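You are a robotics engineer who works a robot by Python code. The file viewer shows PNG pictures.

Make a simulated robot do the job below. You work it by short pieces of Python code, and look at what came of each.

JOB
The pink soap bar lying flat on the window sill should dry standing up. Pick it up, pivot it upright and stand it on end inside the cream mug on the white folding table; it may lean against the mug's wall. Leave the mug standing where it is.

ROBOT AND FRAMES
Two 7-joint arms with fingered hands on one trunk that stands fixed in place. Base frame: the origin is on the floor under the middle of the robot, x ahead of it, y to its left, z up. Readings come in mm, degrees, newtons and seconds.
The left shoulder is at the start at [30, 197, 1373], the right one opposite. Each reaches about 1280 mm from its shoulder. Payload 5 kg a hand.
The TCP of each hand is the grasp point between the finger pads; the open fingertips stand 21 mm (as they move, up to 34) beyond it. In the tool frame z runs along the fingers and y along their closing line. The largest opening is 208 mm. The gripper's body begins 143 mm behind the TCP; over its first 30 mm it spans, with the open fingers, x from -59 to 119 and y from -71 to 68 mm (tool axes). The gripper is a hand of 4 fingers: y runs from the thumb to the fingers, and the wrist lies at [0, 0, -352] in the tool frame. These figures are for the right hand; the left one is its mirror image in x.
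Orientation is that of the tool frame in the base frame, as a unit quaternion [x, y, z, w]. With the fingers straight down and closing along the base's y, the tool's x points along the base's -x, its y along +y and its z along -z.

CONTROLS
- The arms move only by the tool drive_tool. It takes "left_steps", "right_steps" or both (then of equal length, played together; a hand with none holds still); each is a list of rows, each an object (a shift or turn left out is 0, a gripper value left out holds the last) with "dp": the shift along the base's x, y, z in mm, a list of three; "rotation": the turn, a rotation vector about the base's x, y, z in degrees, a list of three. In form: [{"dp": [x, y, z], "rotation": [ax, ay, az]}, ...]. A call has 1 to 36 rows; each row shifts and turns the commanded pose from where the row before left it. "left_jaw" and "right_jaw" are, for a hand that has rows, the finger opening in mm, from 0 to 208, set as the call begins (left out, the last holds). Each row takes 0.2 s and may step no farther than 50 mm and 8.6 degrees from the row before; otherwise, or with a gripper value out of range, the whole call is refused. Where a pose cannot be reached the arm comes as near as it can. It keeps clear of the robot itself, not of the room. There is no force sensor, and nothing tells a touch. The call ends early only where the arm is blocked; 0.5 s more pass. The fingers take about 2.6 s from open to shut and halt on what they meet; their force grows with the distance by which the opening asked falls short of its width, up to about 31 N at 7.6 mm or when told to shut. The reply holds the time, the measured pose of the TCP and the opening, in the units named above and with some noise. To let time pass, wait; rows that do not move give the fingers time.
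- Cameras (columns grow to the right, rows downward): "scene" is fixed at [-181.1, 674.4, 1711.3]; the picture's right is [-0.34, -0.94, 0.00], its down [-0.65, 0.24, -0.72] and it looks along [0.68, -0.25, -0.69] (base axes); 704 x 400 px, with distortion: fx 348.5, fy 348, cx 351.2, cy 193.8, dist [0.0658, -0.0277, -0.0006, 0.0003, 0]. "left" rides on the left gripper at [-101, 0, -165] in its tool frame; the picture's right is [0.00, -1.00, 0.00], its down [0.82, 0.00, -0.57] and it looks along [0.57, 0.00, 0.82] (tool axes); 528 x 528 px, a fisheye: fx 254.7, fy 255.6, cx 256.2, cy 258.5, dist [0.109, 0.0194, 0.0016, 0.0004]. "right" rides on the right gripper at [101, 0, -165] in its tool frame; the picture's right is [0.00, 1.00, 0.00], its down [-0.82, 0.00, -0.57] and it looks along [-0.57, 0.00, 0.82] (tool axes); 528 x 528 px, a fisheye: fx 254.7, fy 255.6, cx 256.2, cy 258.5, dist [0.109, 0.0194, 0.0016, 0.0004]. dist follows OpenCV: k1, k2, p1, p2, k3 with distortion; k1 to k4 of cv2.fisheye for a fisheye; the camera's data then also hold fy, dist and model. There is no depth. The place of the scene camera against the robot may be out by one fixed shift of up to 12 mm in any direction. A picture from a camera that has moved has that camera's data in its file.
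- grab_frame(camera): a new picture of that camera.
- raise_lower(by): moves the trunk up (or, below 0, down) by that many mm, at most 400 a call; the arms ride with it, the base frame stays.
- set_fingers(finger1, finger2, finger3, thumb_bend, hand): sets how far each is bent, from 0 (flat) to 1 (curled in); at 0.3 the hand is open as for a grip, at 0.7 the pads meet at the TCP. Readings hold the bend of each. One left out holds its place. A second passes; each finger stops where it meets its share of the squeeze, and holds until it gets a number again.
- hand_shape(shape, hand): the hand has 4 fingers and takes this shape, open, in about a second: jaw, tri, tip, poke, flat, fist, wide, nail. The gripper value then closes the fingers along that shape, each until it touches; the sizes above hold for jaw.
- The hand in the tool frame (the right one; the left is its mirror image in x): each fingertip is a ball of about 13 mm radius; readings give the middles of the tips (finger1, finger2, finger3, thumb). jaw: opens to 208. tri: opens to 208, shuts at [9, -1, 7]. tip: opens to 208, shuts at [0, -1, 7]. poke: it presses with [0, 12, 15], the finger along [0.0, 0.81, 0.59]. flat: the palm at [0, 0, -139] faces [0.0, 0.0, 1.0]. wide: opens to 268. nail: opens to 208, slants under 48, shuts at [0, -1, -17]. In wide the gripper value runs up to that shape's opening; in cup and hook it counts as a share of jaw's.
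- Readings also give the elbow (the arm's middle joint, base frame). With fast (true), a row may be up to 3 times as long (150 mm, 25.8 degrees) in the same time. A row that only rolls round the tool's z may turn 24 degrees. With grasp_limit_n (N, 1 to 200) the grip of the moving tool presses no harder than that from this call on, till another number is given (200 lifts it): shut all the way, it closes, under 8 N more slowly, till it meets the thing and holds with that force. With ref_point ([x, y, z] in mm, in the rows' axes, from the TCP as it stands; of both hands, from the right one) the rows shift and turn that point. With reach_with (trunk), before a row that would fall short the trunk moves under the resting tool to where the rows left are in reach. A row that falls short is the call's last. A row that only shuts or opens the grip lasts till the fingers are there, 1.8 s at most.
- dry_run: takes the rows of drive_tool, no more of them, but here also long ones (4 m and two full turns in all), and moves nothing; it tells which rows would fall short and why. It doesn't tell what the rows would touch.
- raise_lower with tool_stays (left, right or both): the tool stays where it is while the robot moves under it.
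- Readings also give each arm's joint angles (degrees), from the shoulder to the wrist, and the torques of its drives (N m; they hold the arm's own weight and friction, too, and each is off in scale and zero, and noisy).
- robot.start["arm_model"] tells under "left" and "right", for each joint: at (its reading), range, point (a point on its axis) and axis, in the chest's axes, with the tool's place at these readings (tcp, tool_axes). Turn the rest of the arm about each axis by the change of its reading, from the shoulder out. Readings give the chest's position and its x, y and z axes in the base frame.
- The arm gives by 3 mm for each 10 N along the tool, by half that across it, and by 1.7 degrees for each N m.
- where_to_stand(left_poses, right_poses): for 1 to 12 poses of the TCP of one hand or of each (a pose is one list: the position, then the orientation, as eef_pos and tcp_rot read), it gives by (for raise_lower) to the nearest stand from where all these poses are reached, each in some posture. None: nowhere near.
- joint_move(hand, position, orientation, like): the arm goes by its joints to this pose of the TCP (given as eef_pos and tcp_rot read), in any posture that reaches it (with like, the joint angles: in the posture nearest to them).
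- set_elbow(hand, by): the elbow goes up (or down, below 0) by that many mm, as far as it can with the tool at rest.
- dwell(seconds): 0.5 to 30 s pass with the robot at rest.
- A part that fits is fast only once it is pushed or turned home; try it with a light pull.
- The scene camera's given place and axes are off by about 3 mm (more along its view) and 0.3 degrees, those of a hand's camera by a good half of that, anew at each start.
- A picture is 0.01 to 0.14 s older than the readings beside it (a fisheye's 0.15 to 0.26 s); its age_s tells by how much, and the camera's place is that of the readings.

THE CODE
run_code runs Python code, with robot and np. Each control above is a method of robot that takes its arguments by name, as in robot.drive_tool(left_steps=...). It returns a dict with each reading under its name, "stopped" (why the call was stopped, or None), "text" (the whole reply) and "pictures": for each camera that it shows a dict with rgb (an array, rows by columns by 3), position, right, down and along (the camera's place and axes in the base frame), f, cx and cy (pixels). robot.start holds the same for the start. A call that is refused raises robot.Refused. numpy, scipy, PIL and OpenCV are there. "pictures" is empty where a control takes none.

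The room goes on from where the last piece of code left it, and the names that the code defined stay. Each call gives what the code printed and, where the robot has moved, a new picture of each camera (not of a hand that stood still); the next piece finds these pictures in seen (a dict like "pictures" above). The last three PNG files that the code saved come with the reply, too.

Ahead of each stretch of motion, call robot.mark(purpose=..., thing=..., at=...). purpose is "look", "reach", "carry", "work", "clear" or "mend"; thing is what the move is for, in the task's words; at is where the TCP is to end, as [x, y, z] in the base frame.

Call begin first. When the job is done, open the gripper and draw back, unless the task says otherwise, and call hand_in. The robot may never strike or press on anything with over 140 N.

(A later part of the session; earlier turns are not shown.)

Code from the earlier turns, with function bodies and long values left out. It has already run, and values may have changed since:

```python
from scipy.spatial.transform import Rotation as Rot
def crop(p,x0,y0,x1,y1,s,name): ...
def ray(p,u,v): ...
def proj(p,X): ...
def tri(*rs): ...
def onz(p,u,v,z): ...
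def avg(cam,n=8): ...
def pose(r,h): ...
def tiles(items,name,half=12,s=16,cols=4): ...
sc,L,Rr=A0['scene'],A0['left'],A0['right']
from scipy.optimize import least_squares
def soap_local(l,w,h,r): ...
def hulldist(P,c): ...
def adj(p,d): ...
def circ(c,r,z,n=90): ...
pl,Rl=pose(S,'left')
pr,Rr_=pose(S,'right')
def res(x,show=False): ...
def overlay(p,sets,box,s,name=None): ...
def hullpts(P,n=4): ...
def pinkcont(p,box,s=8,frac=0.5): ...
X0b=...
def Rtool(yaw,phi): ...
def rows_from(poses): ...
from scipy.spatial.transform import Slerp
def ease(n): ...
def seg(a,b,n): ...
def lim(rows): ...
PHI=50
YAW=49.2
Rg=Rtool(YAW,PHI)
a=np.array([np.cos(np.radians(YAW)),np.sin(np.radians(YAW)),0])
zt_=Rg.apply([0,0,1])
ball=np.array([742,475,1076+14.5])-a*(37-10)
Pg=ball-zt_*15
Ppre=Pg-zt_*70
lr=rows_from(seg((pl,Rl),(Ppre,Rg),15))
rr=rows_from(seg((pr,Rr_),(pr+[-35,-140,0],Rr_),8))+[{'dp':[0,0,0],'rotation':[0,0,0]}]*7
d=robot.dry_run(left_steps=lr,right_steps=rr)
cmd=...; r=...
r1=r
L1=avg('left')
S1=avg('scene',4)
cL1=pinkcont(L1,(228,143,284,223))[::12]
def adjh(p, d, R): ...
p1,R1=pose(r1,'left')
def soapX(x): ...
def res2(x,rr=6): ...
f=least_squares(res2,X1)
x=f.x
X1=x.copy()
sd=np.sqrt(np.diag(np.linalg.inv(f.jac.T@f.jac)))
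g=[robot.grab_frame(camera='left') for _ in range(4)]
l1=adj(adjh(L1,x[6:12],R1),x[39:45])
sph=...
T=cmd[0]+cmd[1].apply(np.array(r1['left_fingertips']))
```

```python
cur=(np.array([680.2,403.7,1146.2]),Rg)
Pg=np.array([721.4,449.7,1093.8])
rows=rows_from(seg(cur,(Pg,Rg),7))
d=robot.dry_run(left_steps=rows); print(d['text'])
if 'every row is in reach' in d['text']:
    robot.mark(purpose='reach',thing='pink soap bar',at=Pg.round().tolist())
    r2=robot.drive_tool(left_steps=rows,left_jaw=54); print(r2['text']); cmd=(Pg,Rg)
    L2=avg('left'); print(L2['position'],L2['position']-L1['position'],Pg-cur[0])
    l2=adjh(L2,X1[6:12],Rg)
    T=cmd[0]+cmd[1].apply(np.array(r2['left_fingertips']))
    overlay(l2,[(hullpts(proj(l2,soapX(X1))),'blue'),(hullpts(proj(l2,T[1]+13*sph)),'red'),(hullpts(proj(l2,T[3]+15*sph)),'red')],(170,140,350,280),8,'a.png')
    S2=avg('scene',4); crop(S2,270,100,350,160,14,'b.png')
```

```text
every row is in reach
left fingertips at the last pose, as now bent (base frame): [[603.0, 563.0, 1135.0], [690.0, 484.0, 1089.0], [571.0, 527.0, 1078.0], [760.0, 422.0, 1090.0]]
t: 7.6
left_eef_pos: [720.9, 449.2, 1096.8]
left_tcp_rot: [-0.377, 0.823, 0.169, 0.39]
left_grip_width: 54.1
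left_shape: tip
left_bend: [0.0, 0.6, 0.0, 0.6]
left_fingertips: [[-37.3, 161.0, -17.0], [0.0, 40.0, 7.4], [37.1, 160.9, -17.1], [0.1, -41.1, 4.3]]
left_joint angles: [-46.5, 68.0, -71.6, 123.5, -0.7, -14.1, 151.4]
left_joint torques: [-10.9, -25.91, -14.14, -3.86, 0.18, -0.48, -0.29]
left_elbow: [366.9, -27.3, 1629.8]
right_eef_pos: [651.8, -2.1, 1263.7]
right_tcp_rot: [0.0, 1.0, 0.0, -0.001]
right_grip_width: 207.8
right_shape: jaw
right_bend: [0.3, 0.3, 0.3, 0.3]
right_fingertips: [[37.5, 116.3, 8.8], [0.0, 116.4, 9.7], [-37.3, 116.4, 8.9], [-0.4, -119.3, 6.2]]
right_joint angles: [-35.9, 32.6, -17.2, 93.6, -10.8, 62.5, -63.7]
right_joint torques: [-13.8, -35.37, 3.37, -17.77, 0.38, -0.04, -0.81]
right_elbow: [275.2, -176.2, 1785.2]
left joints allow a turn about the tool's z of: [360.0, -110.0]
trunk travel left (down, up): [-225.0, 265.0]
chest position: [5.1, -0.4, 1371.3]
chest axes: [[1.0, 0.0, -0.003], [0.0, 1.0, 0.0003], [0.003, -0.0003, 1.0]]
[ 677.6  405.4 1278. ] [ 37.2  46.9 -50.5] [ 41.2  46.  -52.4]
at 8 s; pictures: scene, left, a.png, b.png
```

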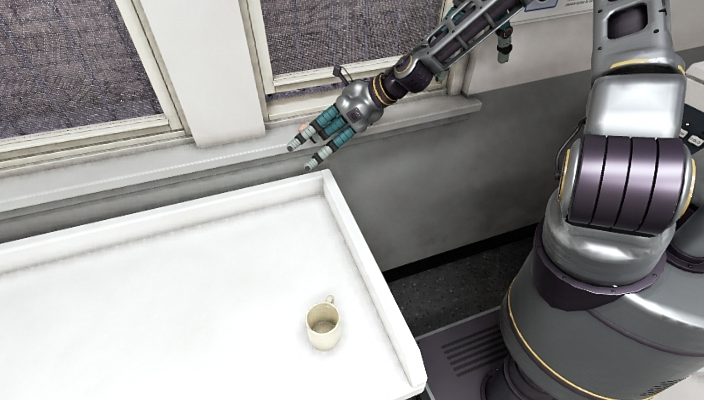

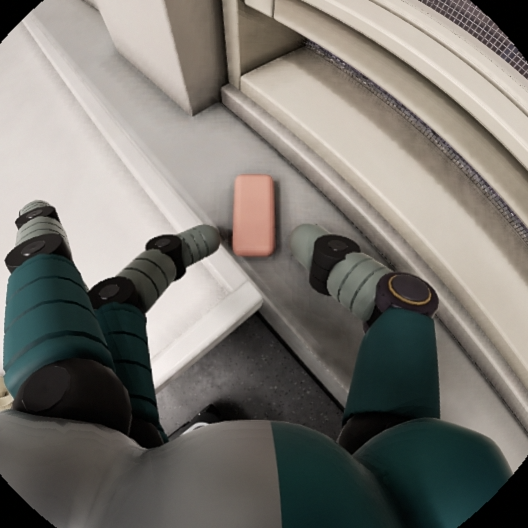

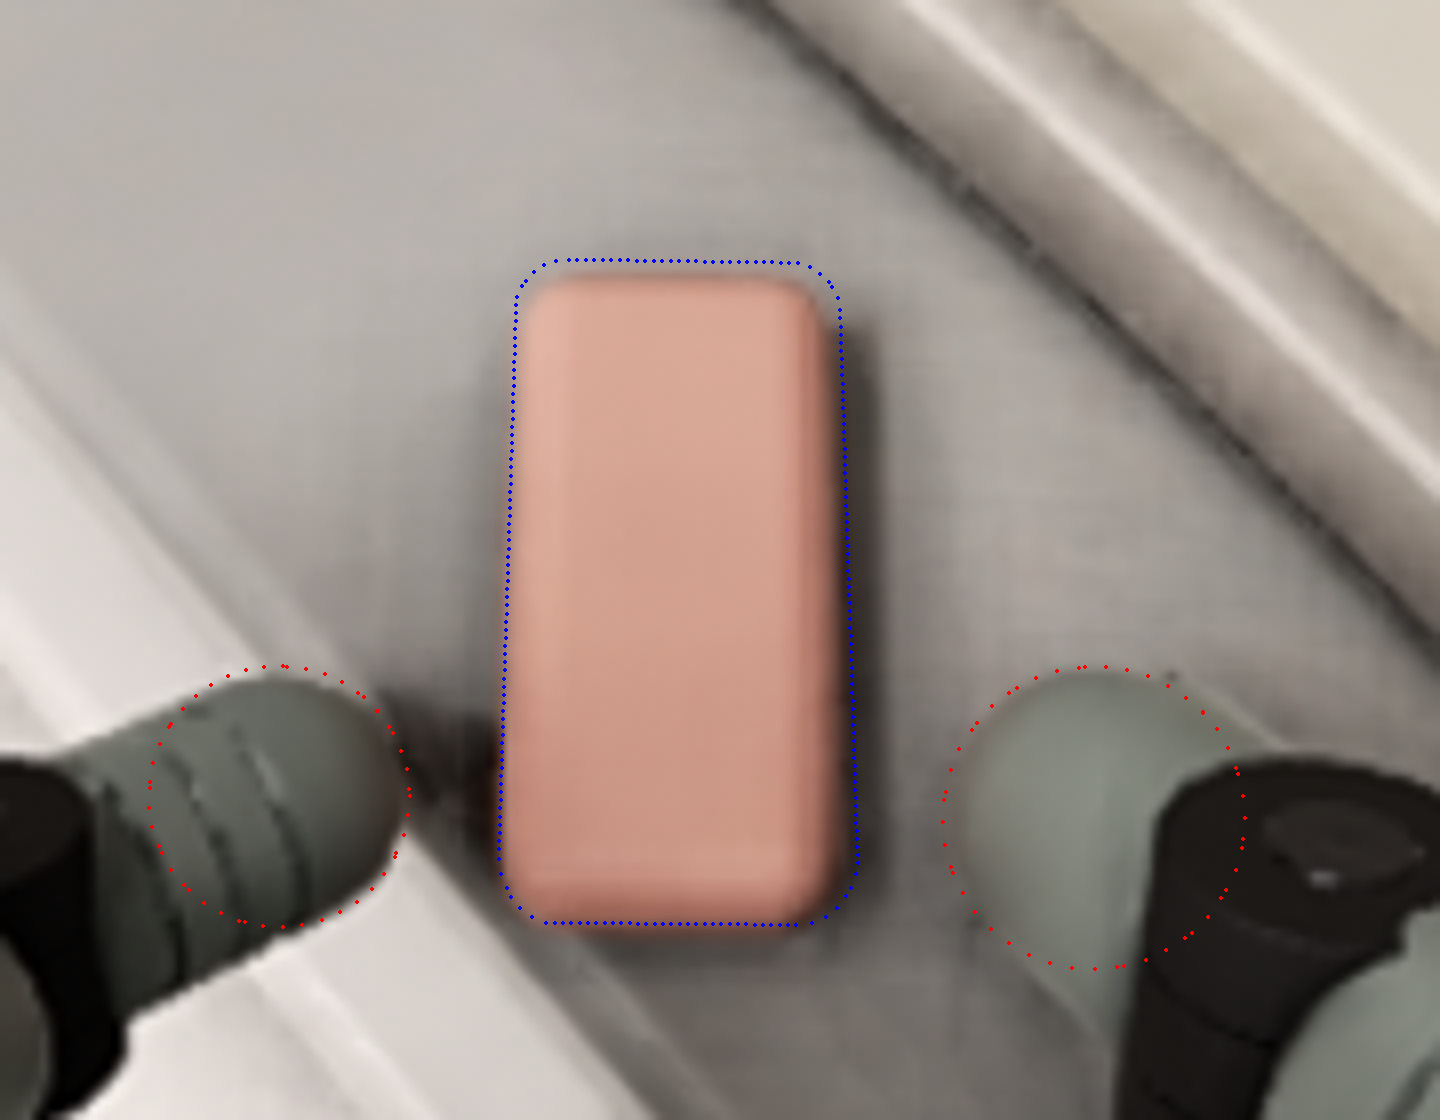

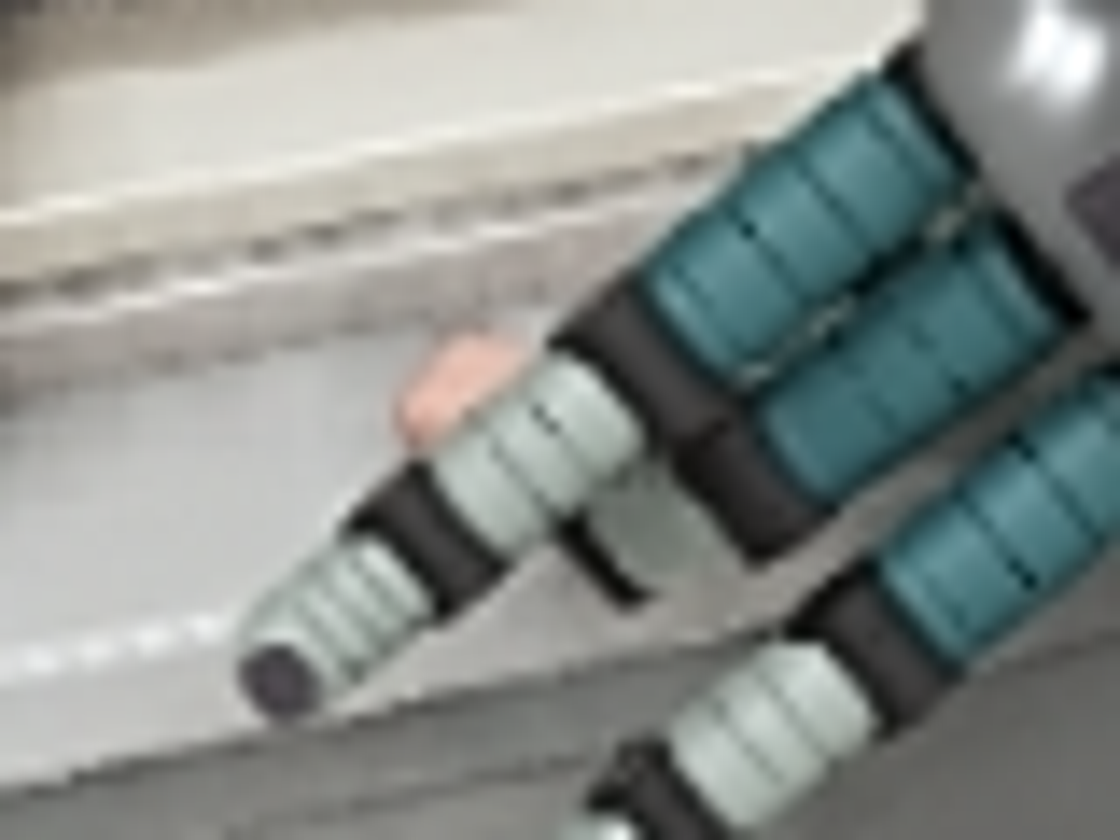

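```python
def camR(p):
    M=np.stack([p['right'],p['down'],p['along']],1); return Rot.from_matrix(M)
np.set_printoptions(precision=2)
# camera mount in the tool frame, from the free pre-grasp pose
Pfree=np.array([680.2,403.7,1146.2])
mR=Rg.inv()*camR(L1); mP=Rg.inv().apply(L1['position']-Pfree); print(mP)
def tcp_from(p):
    R=camR(p)*mR.inv(); return p['position']-R.apply(mP),R
p2,R2=tcp_from(L2); print(p2,p2-Pg,np.degrees((R2*Rg.inv()).as_rotvec()),np.degrees((Rg.inv()*R2).as_rotvec()))
print('start',tcp_from(L)[0],np.degrees((tcp_from(L)[1]*Rl.inv()).as_rotvec()))
print('tips',p2+R2.apply(np.array(r2['left_fingertips'])))
cL2=pinkcont(L2,(226,166,286,264))[::12]
def res3(x):
    l2=adj(adjh(L2,x[6:12],R2),x[45:51])
    return np.r_[res2(x[:45]),x[45:48]/.7,x[48:51]/.12,hulldist(proj(l2,soapX(x)),cL2)/1.0]
f=least_squares(res3,np.r_[X1,np.zeros(6)]); print(f.cost,f.x[18:26],f.x[6:12],f.x[45:51]); X2=f.x.copy()
c=np.r_[X2[18:20],X2[20]]; Rs=Rot.from_euler('z',X2[21],degrees=True)
print('tips in soap frame',Rs.inv().apply(p2+R2.apply(np.array(r2['left_fingertips']))-c))
```

```text
[-100.94    0.59 -163.31]
[ 720.13  448.99 1095.92] [-1.27 -0.71  2.12] [-0.44 -0.79 -0.3 ] [ 0.8  -0.18 -0.48]
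start [ 589.76  663.16 1250.55] [ 0.12  0.03 -0.08]
tips [[ 605.49  563.38 1132.98]
 [ 693.79  479.51 1090.57]
 [ 574.86  526.78 1075.9 ]
 [ 753.26  424.38 1093.73]]
69.57062602051519 [ 742.74  474.26 1074.86   48.68   75.08   36.74   16.1     6.48] [ 1.04 -1.47  1.4  -0.18 -0.18  0.15] [ 0.5   0.2   0.08  0.05 -0.07  0.11]
tips in soap frame [[-23.69 161.92  58.12]
 [-28.38  40.24  15.71]
 [-71.41 160.76   1.05]
 [-30.52 -40.83  18.87]]
at 8 s; pictures: none, as the robot has not moved
```

```python
Z={'dp':[0,0,0],'rotation':[0,0,0]}
Pg=Pg+[0,0,3.0]
robot.mark(purpose='reach',thing='pink soap bar',at=Pg.round().tolist())
r=robot.drive_tool(left_steps=[{'dp':[0,0,3.0],'rotation':[0,0,0]}]); print(r['left_eef_pos'],r['left_fingertips'],r['left_joint torques'])
r3=robot.drive_tool(left_steps=[Z],left_jaw=0,grasp_limit_n=12); print(r3['text']); cmd=(Pg,Rg)
L3=avg('left'); p3,R3=tcp_from(L3); print(p3,p3-Pg,np.degrees((Rg.inv()*R3).as_rotvec()))
l3=adjh(L3,X2[6:12],R3); T=p3+R3.apply(np.array(r3['left_fingertips'])); print(T)
overlay(l3,[(hullpts(proj(l3,soapX(X2))),'blue'),(hullpts(proj(l3,T[1]+13*sph)),'red'),(hullpts(proj(l3,T[3]+15*sph)),'red')],(170,140,350,280),8,'a.png')
```

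```text
[721.2, 449.3, 1097.0] [[-37.3, 161.0, -17.0], [0.0, 40.0, 7.4], [37.1, 160.9, -17.1], [0.5, -41.5, 5.8]] [-13.71, -26.59, -15.48, -6.11, 0.54, -1.36, -0.21]
t: 10.1
left_eef_pos: [724.1, 450.0, 1097.8]
left_tcp_rot: [-0.379, 0.823, 0.172, 0.388]
left_grip_width: 31.1
left_shape: tip
left_bend: [0.11, 0.66, 0.12, 0.63]
left_fingertips: [[-37.2, 146.3, -5.1], [0.1, 24.1, 7.9], [36.4, 145.5, -4.5], [-0.1, -34.2, 6.6]]
left_joint angles: [-46.5, 67.7, -71.3, 123.2, 1.4, -13.4, 148.9]
left_joint torques: [-13.47, -28.42, -15.93, -3.27, 0.42, -0.15, -0.24]
left_elbow: [369.4, -23.5, 1633.2]
right_eef_pos: [651.8, -2.0, 1264.8]
right_tcp_rot: [0.0, 1.0, -0.001, -0.001]
right_grip_width: 207.8
right_shape: jaw
right_bend: [0.3, 0.3, 0.3, 0.3]
right_fingertips: [[37.5, 116.3, 8.8], [0.0, 116.4, 9.7], [-37.3, 116.4, 8.9], [-0.4, -119.3, 6.2]]
right_joint angles: [-35.9, 32.5, -17.2, 93.7, -10.9, 62.5, -63.7]
right_joint torques: [-13.98, -37.17, 2.53, -15.66, 0.31, 0.08, -0.79]
right_elbow: [274.8, -175.8, 1788.8]
left joints allow a turn about the tool's z of: [360.0, -110.0]
trunk travel left (down, up): [-225.0, 265.0]
chest position: [5.1, 1.6, 1370.3]
chest axes: [[1.0, 0.0, -0.0037], [0.0, 1.0, 0.0001], [0.0037, -0.0001, 1.0]]
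[ 722.5   448.92 1097.1 ] [ 1.1  -0.78  0.3 ] [ 0.44 -0.27 -0.37]
[[ 624.69  559.91 1127.54]
 [ 708.26  469.21 1091.74]
 [ 595.22  523.82 1070.56]
 [ 751.75  430.38 1093.3 ]]
at 10 s; pictures: scene, left, a.png
```

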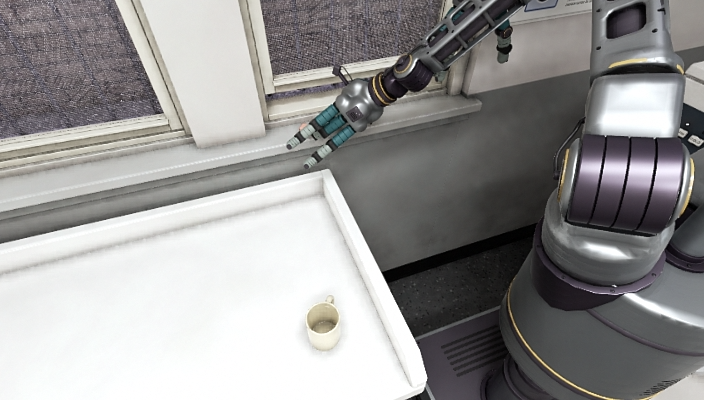

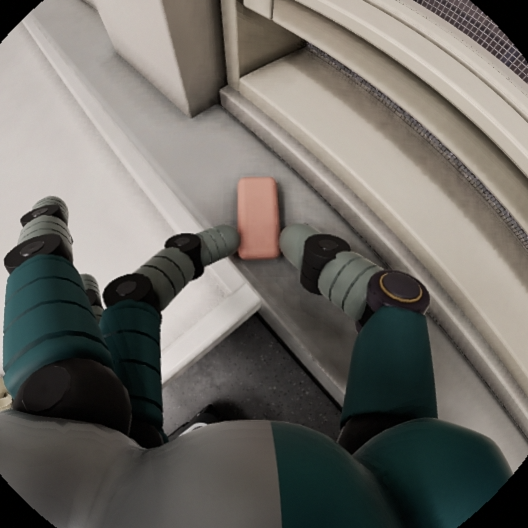

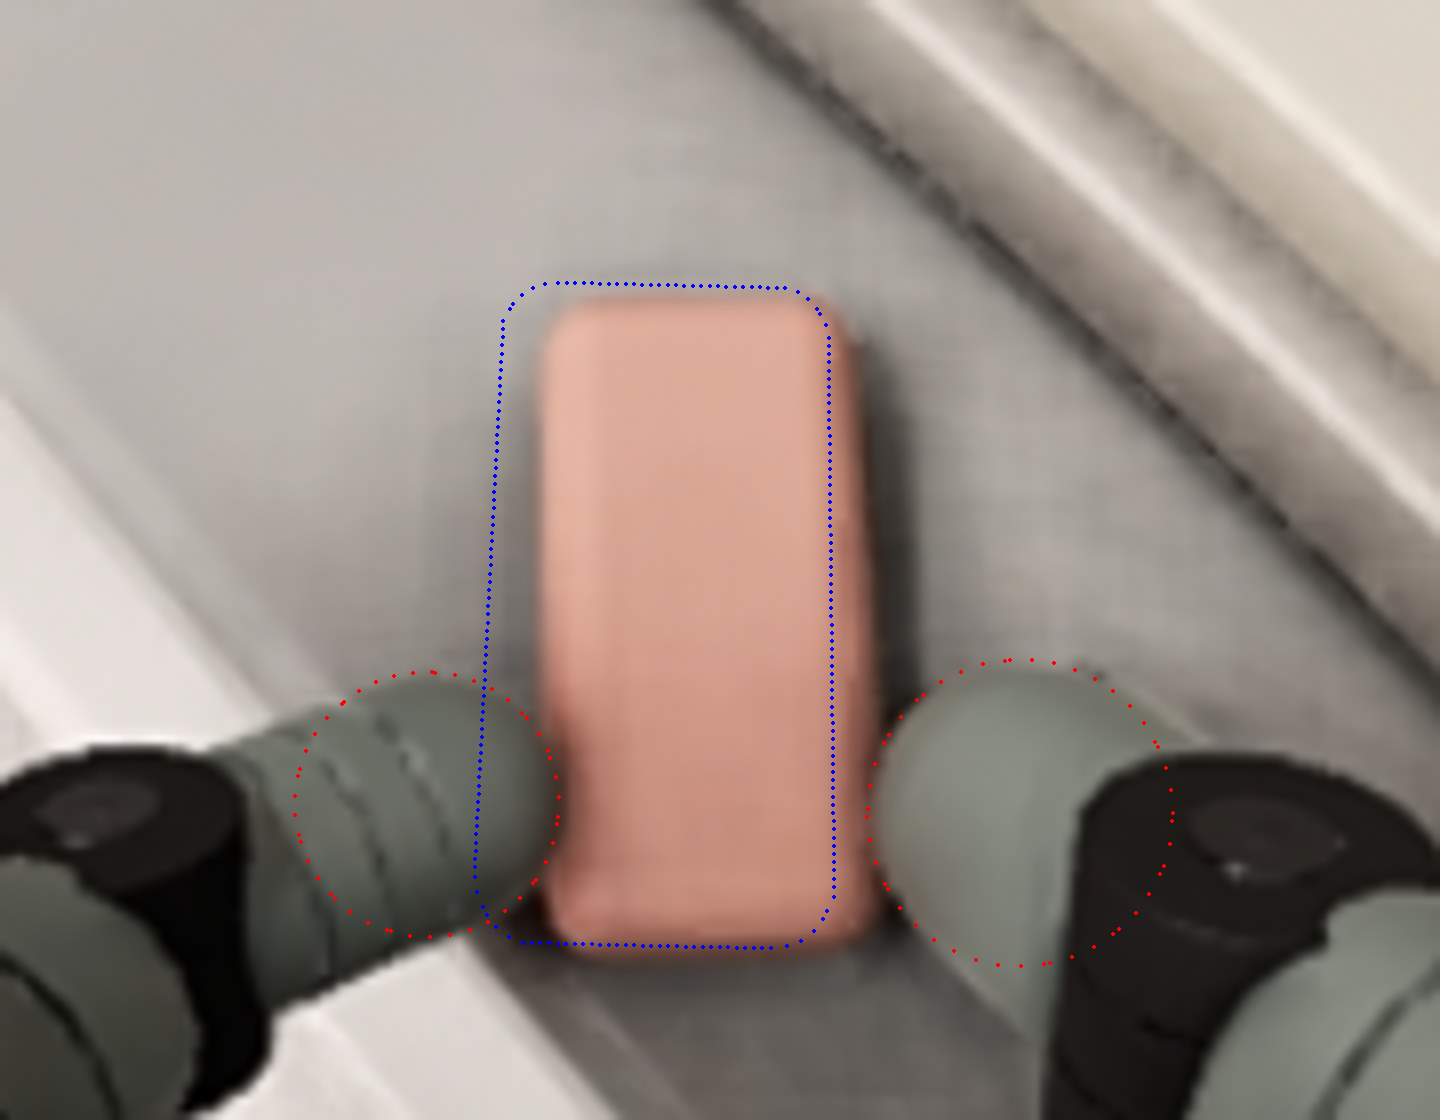

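```python
Pl=Pg+[0,0,50]
robot.mark(purpose='carry',thing='pink soap bar',at=Pl.round().tolist())
r4=robot.drive_tool(left_steps=rows_from(seg(cmd,(Pl,Rg),6))); print(r4['text']); cmd=(Pl,Rg)
L4=avg('left'); p4,R4=tcp_from(L4); print(p4,p4-Pl,np.degrees((Rg.inv()*R4).as_rotvec()))
crop(L4,170,140,350,280,8,'a.png'); S4=avg('scene',4); crop(S4,270,90,350,160,12,'b.png')
```

```text
t: 12.5
left_eef_pos: [720.1, 450.3, 1147.1]
left_tcp_rot: [-0.378, 0.824, 0.176, 0.383]
left_grip_width: 29.7
left_shape: tip
left_bend: [0.23, 0.65, 0.23, 0.63]
left_fingertips: [[-36.3, 127.9, 4.5], [0.3, 24.3, 9.4], [37.4, 129.5, 3.6], [0.2, -32.6, 6.5]]
left_joint angles: [-50.2, 62.7, -74.8, 123.6, 0.1, -8.6, 145.5]
left_joint torques: [-15.29, -25.6, -16.9, -9.43, 0.77, -2.34, 0.19]
left_elbow: [336.8, -19.7, 1671.8]
right_eef_pos: [651.7, -1.5, 1264.8]
right_tcp_rot: [0.0, 1.0, -0.001, -0.001]
right_grip_width: 207.8
right_shape: jaw
right_bend: [0.3, 0.3, 0.3, 0.3]
right_fingertips: [[37.5, 116.3, 8.8], [0.0, 116.4, 9.7], [-37.3, 116.4, 8.9], [-0.4, -119.3, 6.2]]
right_joint angles: [-35.9, 32.5, -17.2, 93.7, -10.9, 62.6, -63.7]
right_joint torques: [-11.66, -36.03, 2.32, -16.02, 0.39, -0.23, -1.02]
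right_elbow: [276.7, -177.2, 1786.4]
left joints allow a turn about the tool's z of: [360.0, -110.0]
trunk travel left (down, up): [-225.0, 265.0]
chest position: [5.1, 2.1, 1370.3]
chest axes: [[1.0, 0.0, -0.0037], [0.0, 1.0, -0.0003], [0.0037, 0.0003, 1.0]]
[ 719.19  449.58 1147.78] [-2.21 -0.12  0.98] [-0.09  0.11 -0.01]
at 12 s; pictures: scene, left, a.png, b.png
```

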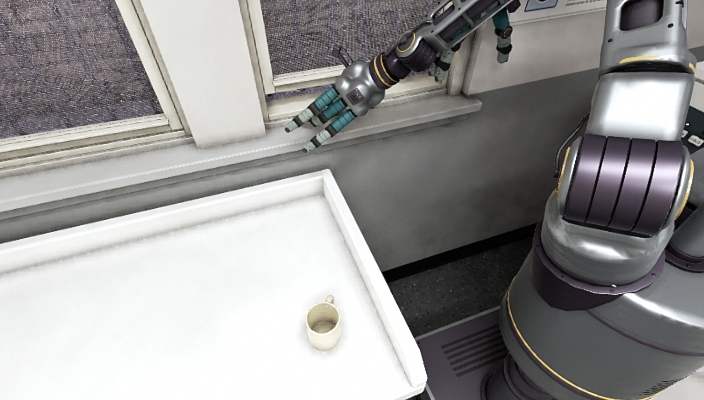

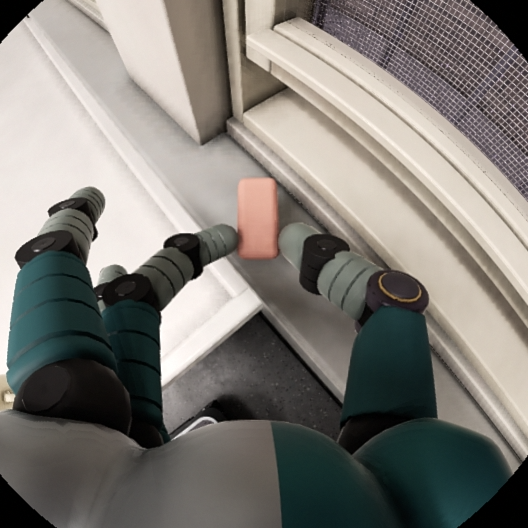

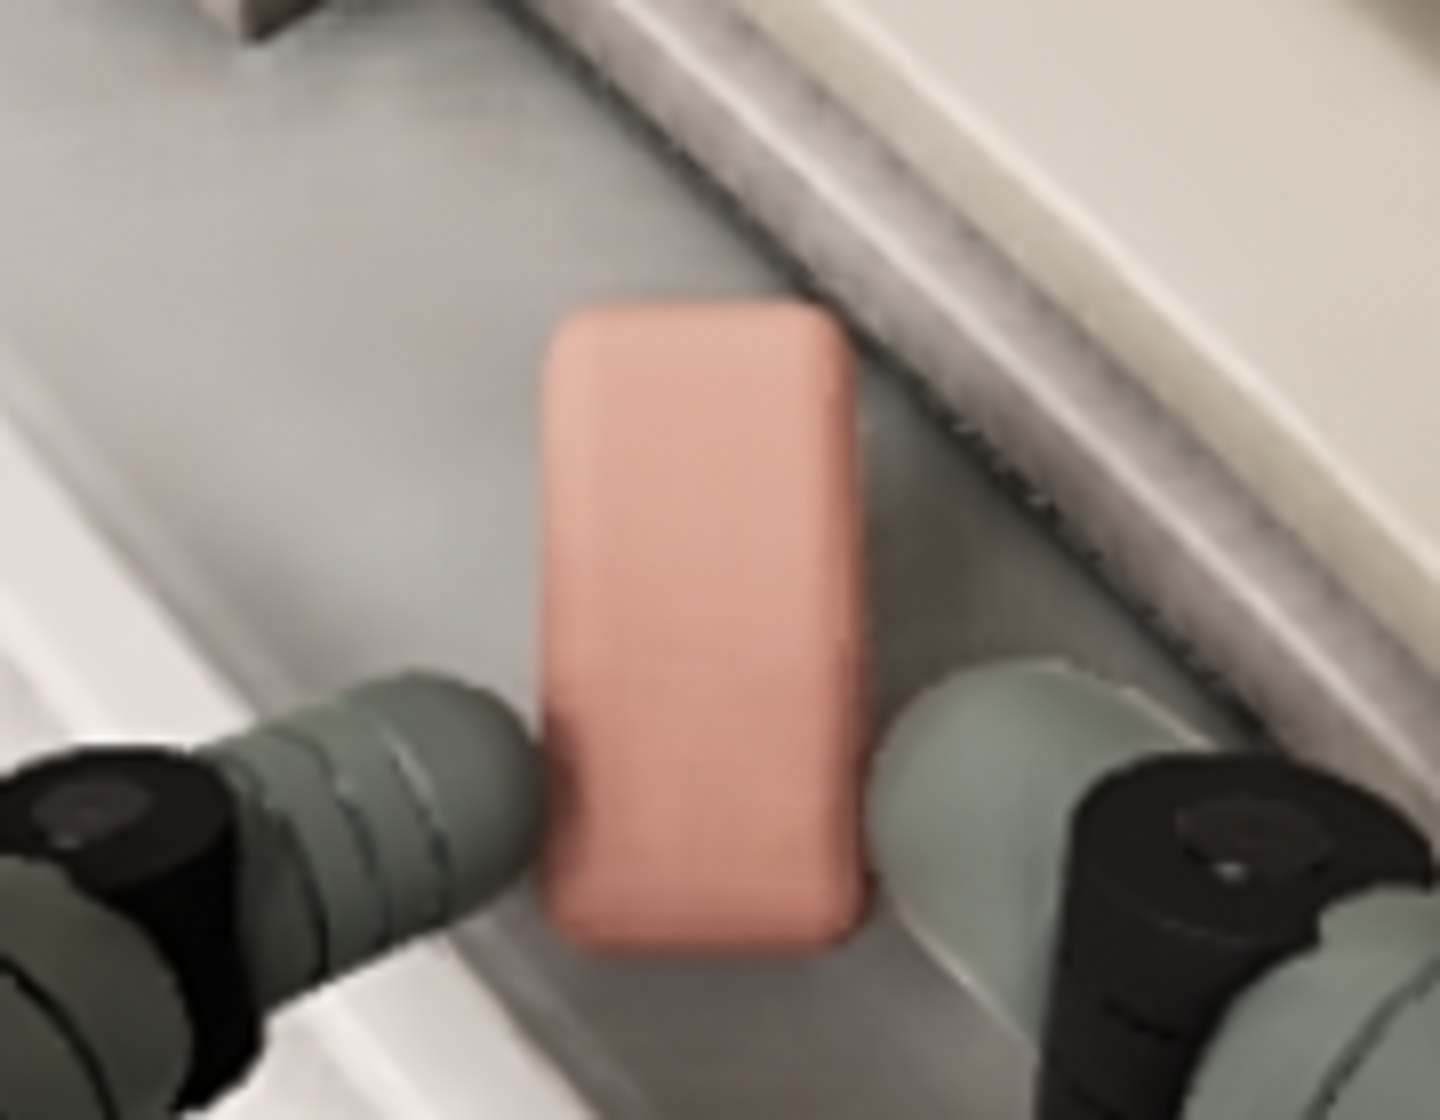

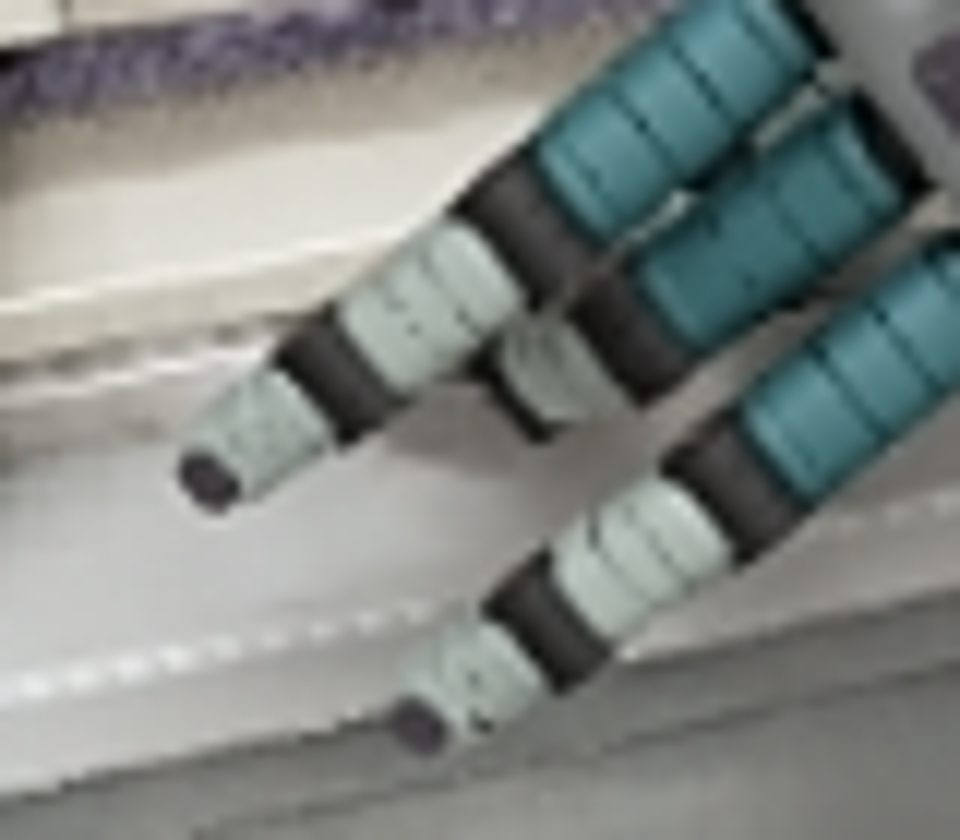

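```python
cL3=pinkcont(L3,(228,170,288,266))[::12]
def rs(v):
    xx=X2.copy(); xx[18:22]=[v[0],v[1],1078,v[2]]; xx[22:26]=[v[3],v[4],15.5,6]
    return hulldist(proj(l3,soapX(xx)),cL3)
f=least_squares(rs,[745,472,49,74,35],loss='soft_l1',f_scale=.5); print(f.x,np.std(f.fun))
sc_c=np.array([f.x[0],f.x[1],1078+7.75]); sR=Rot.from_euler('z',f.x[2],degrees=True)
sP_t=R3.inv().apply(sc_c-p3); sR_t=R3.inv()*sR; print('soap in tool',sP_t,sR_t.as_matrix())
tips_t=np.array(r4['left_fingertips']); print('tips in soap',sR_t.inv().apply(tips_t-sP_t))
Rm=Rtool(YAW,PHI-81)
mug=np.array([194.2,609.3,945.5])
top_t=sP_t+sR_t.apply([-24,0,0])      # point of the soap's middle plane at the pinch
Ph=mug-a*20+[0,0,84]-Rm.apply(top_t); print(Ph,(Rm*sR_t).apply([1,0,0]))
B=np.array([cmd[0],[610,455,1185],[Ph[0]+25,Ph[1]-5,1165],Ph]); n=24
tt=np.linspace(0,1,400); C=((1-tt)**3)[:,None]*B[0]+(3*(1-tt)**2*tt)[:,None]*B[1]+(3*(1-tt)*tt**2)[:,None]*B[2]+(tt**3)[:,None]*B[3]
al=np.r_[0,np.cumsum(np.linalg.norm(np.diff(C,axis=0),axis=1))]; al/=al[-1]
sl=Slerp([0,1],Rot.concatenate([Rg,Rm])); e=ease(n); er=np.r_[ease(n-4),[1]*4]
ps=[(np.array([np.interp(s,al,C[:,k]) for k in range(3)]),sl(min(q,1))) for s,q in zip(e,er)]
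rows=rows_from(ps); print(lim(rows))
for p,R in ps[::3]: print(p.round(),'cam',(p+R.apply([-101,0,-165])).round(),'wrist',(p+R.apply([0,0,-352])).round(),'soap end',(p+R.apply(sP_t+sR_t.apply([37,0,0]))).round())
d=robot.dry_run(left_steps=rows); print(d['text'])
if 'every row is in reach' in d['text']:
    robot.mark(purpose='carry',thing='pink soap bar',at=Ph.round().tolist())
    r5=robot.drive_tool(left_steps=rows); print(r5['text']); cmd=(Ph,Rm)
    L5=avg('left'); S5=avg('scene'); p5,R5=tcp_from(L5); print(p5,p5-Ph,np.degrees((Rm.inv()*R5).as_rotvec()))
    crop(L5,156,60,356,280,6,'a.png'); crop(S5,270,260,370,360,10,'b.png')
```

```text
[744.57 468.72  50.12  73.86  35.91] 0.8123400998137517
soap in tool [-10.04  -3.6   29.9 ] [[-0.64  0.   -0.77]
 [ 0.02  1.   -0.01]
 [ 0.77 -0.02 -0.64]]
tips in soap [[ -0.39 131.88  35.14]
 [-21.87  28.35   4.88]
 [-48.16 133.78 -20.98]
 [-25.05 -28.49   7.37]]
[ 184.9   604.7  1036.58] [ 0.09  0.13 -0.99]
(np.float64(39.231658582782124), np.float64(6.335595834129356))
[ 721.  450. 1147.] cam [ 681.  403. 1330.] wrist [ 545.  246. 1373.] soap end [ 767.  498. 1135.]
[ 699.  452. 1153.] cam [ 669.  416. 1340.] wrist [ 535.  262. 1399.] soap end [ 744.  499. 1136.]
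[ 636.  465. 1162.] cam [ 632.  460. 1355.] wrist [ 510.  318. 1456.] soap end [ 678.  508. 1131.]
[ 542.  490. 1164.] cam [ 576.  529. 1350.] wrist [ 479.  417. 1502.] soap end [ 576.  525. 1117.]
[ 432.  524. 1156.] cam [ 504.  606. 1315.] wrist [ 445.  538. 1507.] soap end [ 455.  545. 1096.]
[ 325.  559. 1135.] cam [ 423.  672. 1258.] wrist [ 400.  646. 1468.] soap end [ 335.  566. 1069.]
[ 239.  587. 1101.] cam [ 349.  715. 1196.] wrist [ 350.  717. 1408.] soap end [ 242.  586. 1033.]
[ 193.  602. 1058.] cam [ 305.  732. 1147.] wrist [ 311.  740. 1360.] soap end [194. 600. 990.]
[ 185.  605. 1037.] cam [ 297.  735. 1126.] wrist [ 303.  742. 1338.] soap end [186. 602. 969.]
every row is in reach
left fingertips at the last pose, as now bent (base frame): [[107.0, 711.0, 1014.0], [162.0, 617.0, 1029.0], [65.0, 663.0, 1052.0], [207.0, 580.0, 1031.0]]
t: 17.8
left_eef_pos: [184.2, 605.1, 1037.0]
left_tcp_rot: [-0.4, 0.876, -0.113, -0.244]
left_grip_width: 0.0
left_shape: tip
left_bend: [0.21, 0.71, 0.21, 0.7]
left_fingertips: [[-37.0, 132.2, 3.4], [0.5, 8.8, 8.1], [37.0, 132.1, 3.2], [-0.2, -13.5, 4.9]]
left_joint angles: [22.6, 33.0, -52.3, 108.8, 9.4, 60.5, 64.7]
left_joint torques: [-9.55, -33.2, -7.54, -7.75, -1.0, 2.27, 0.39]
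left_elbow: [277.9, 460.2, 1687.4]
right_eef_pos: [652.2, 0.0, 1264.6]
right_tcp_rot: [0.0, 1.0, -0.001, -0.001]
right_grip_width: 207.8
right_shape: jaw
right_bend: [0.3, 0.3, 0.3, 0.3]
right_fingertips: [[37.5, 116.3, 8.8], [0.0, 116.4, 9.7], [-37.3, 116.4, 8.9], [-0.4, -119.3, 6.2]]
right_joint angles: [-35.7, 32.5, -17.2, 93.7, -10.8, 62.5, -63.9]
right_joint torques: [-14.22, -36.0, 3.32, -16.13, 0.46, -0.22, -1.07]
right_elbow: [274.5, -174.9, 1786.1]
left joints allow a turn about the tool's z of: [270.0, -160.0]
trunk travel left (down, up): [-225.0, 265.0]
chest position: [3.0, 2.8, 1370.7]
chest axes: [[1.0, 0.0, -0.0031], [-0.0001, 1.0, -0.0023], [0.0031, 0.0023, 1.0]]
[ 185.07  606.5  1037.4 ] [0.17 1.81 0.82] [-0.14  0.07  0.17]
at 18 s; pictures: scene, left, a.png, b.png
```

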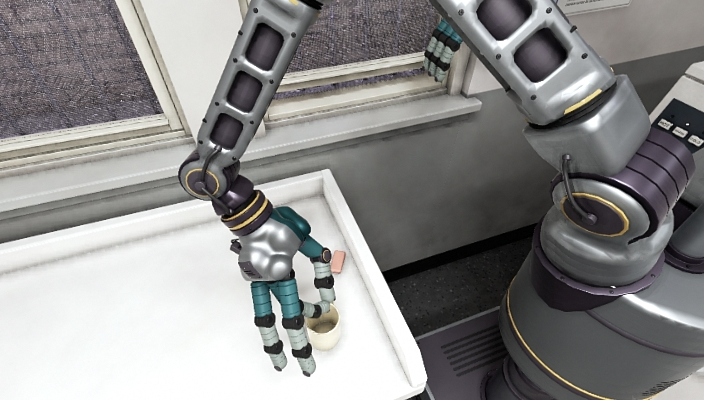

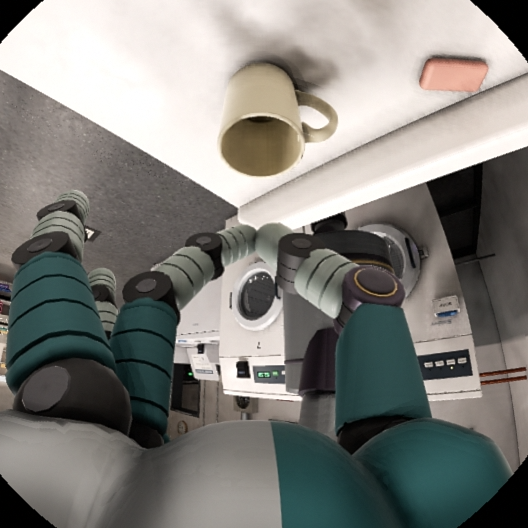

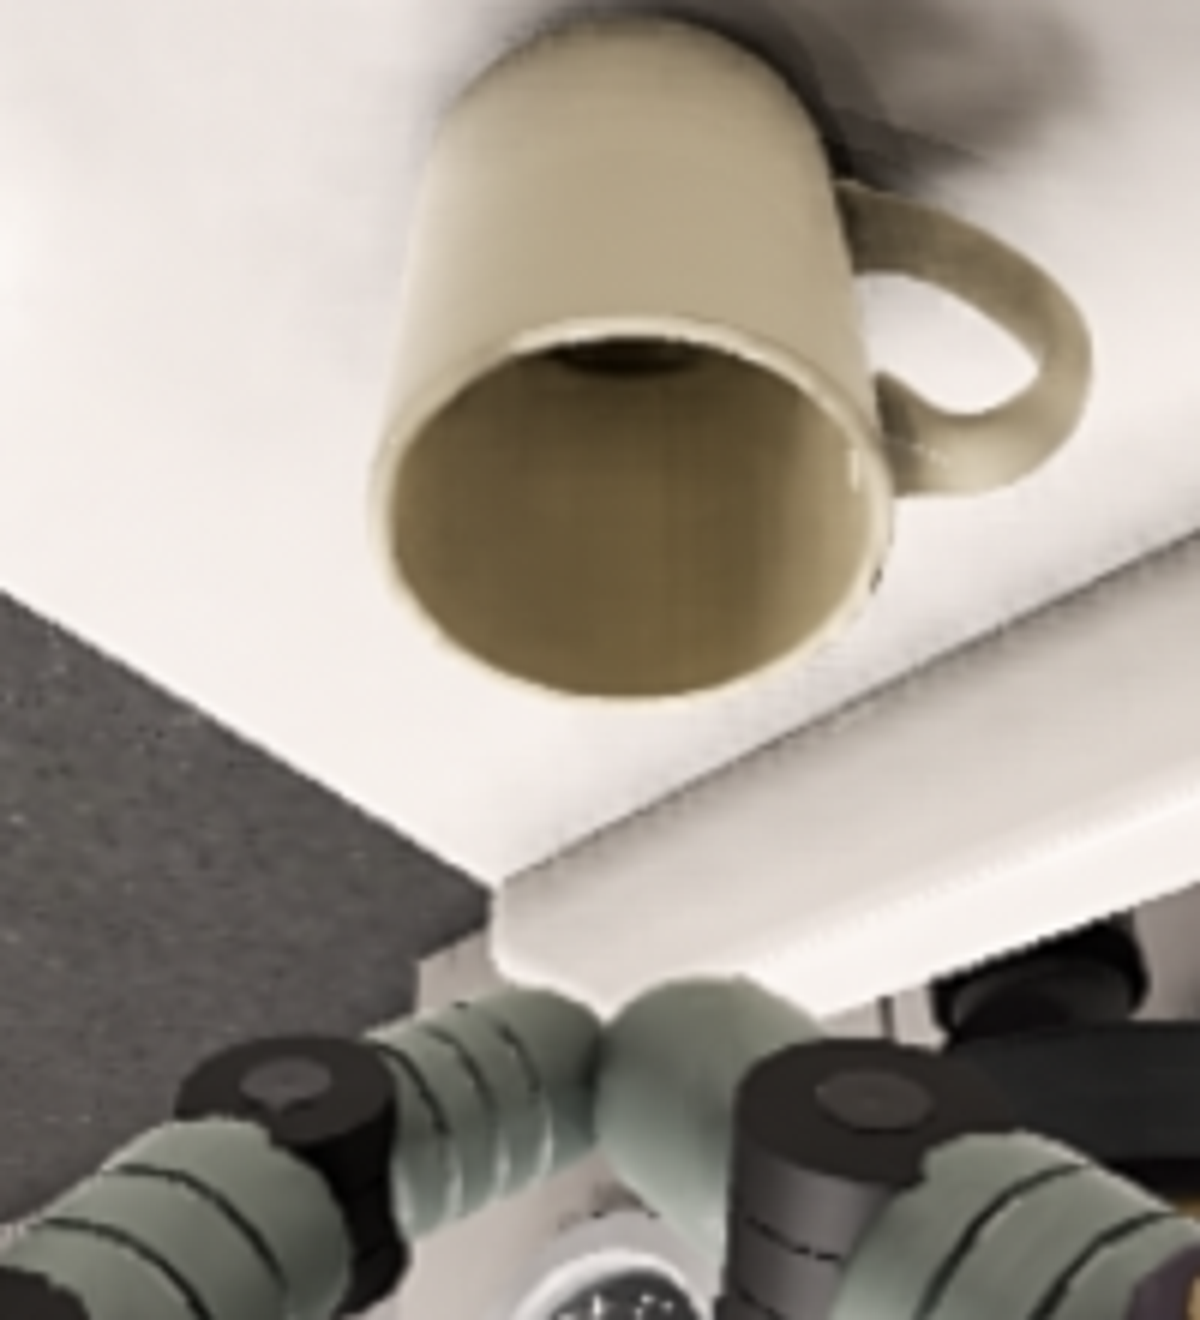

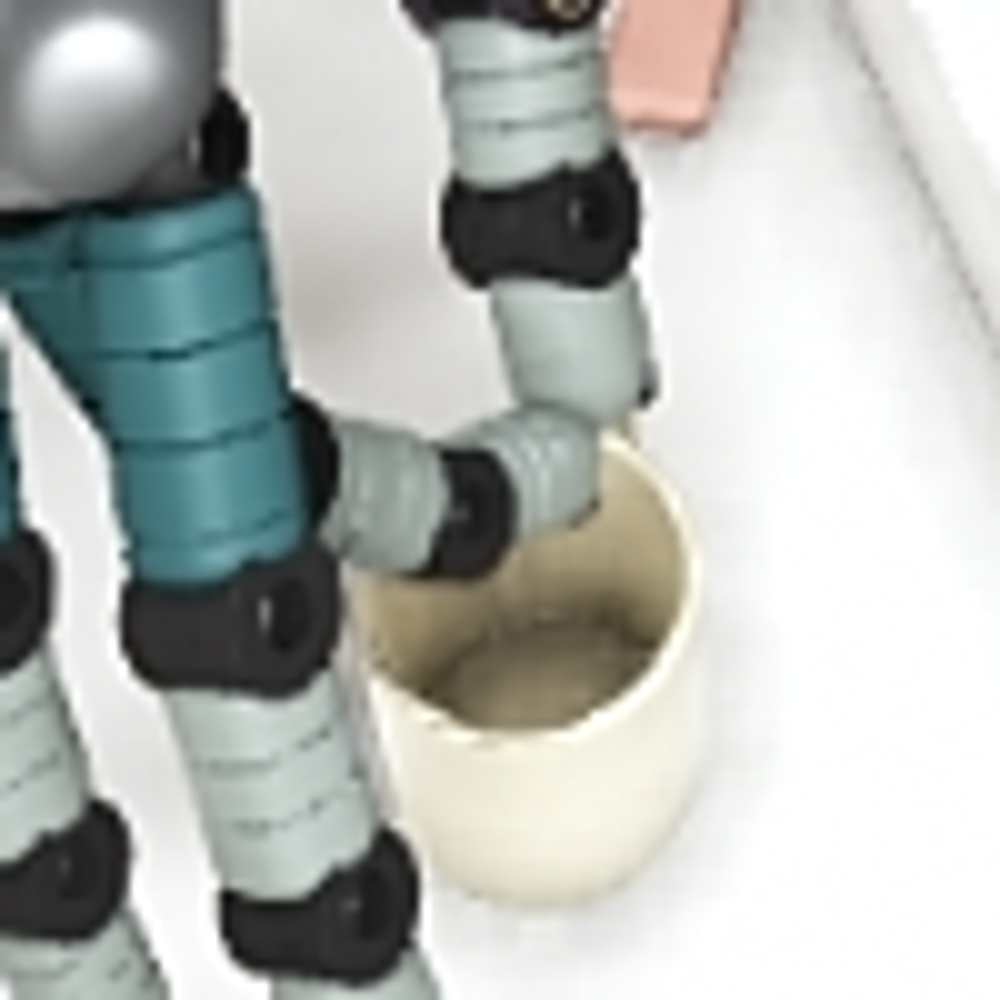

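```python
crop(L5,400,35,510,115,12,'a.png'); crop(S5,315,235,375,290,14,'b.png'); crop(L5,200,205,320,275,12,'c.png')
l5=adjh(L5,X2[6:12],R5); s_=adj(sc,X2[:6]); s5=dict(s_); s5['rgb']=S5['rgb']
print(tri(ray(l5,454,74),ray(s5,337,261.5)))
print('table inner edge',[onz(l5,u,v,852) for u,v in [(239,206),(356,147),(480,95)]],[onz(s5,u,v,852) for u,v in [(323,195),(354,260),(411,385)]])
print('table front edge',[onz(l5,u,v,852) for u,v in [(237,207),(156,158),(40,92)]])
```

```text
(array([391.83, 509.29, 850.61]), [1.1, 1.1])
table inner edge [array([ 29.16, 469.67, 852.  ]), array([251.33, 469.25, 852.  ]), array([420.06, 463.51, 852.  ])] [array([673.46, 466.15, 852.  ]), array([377.13, 461.32, 852.  ]), array([ 20.52, 460.32, 852.  ])]
table front edge [array([ 24.26, 469.84, 852.  ]), array([ 22.11, 637.48, 852.  ]), array([ 19.36, 807.11, 852.  ])]
at 18 s; pictures: a.png, b.png, c.png
```

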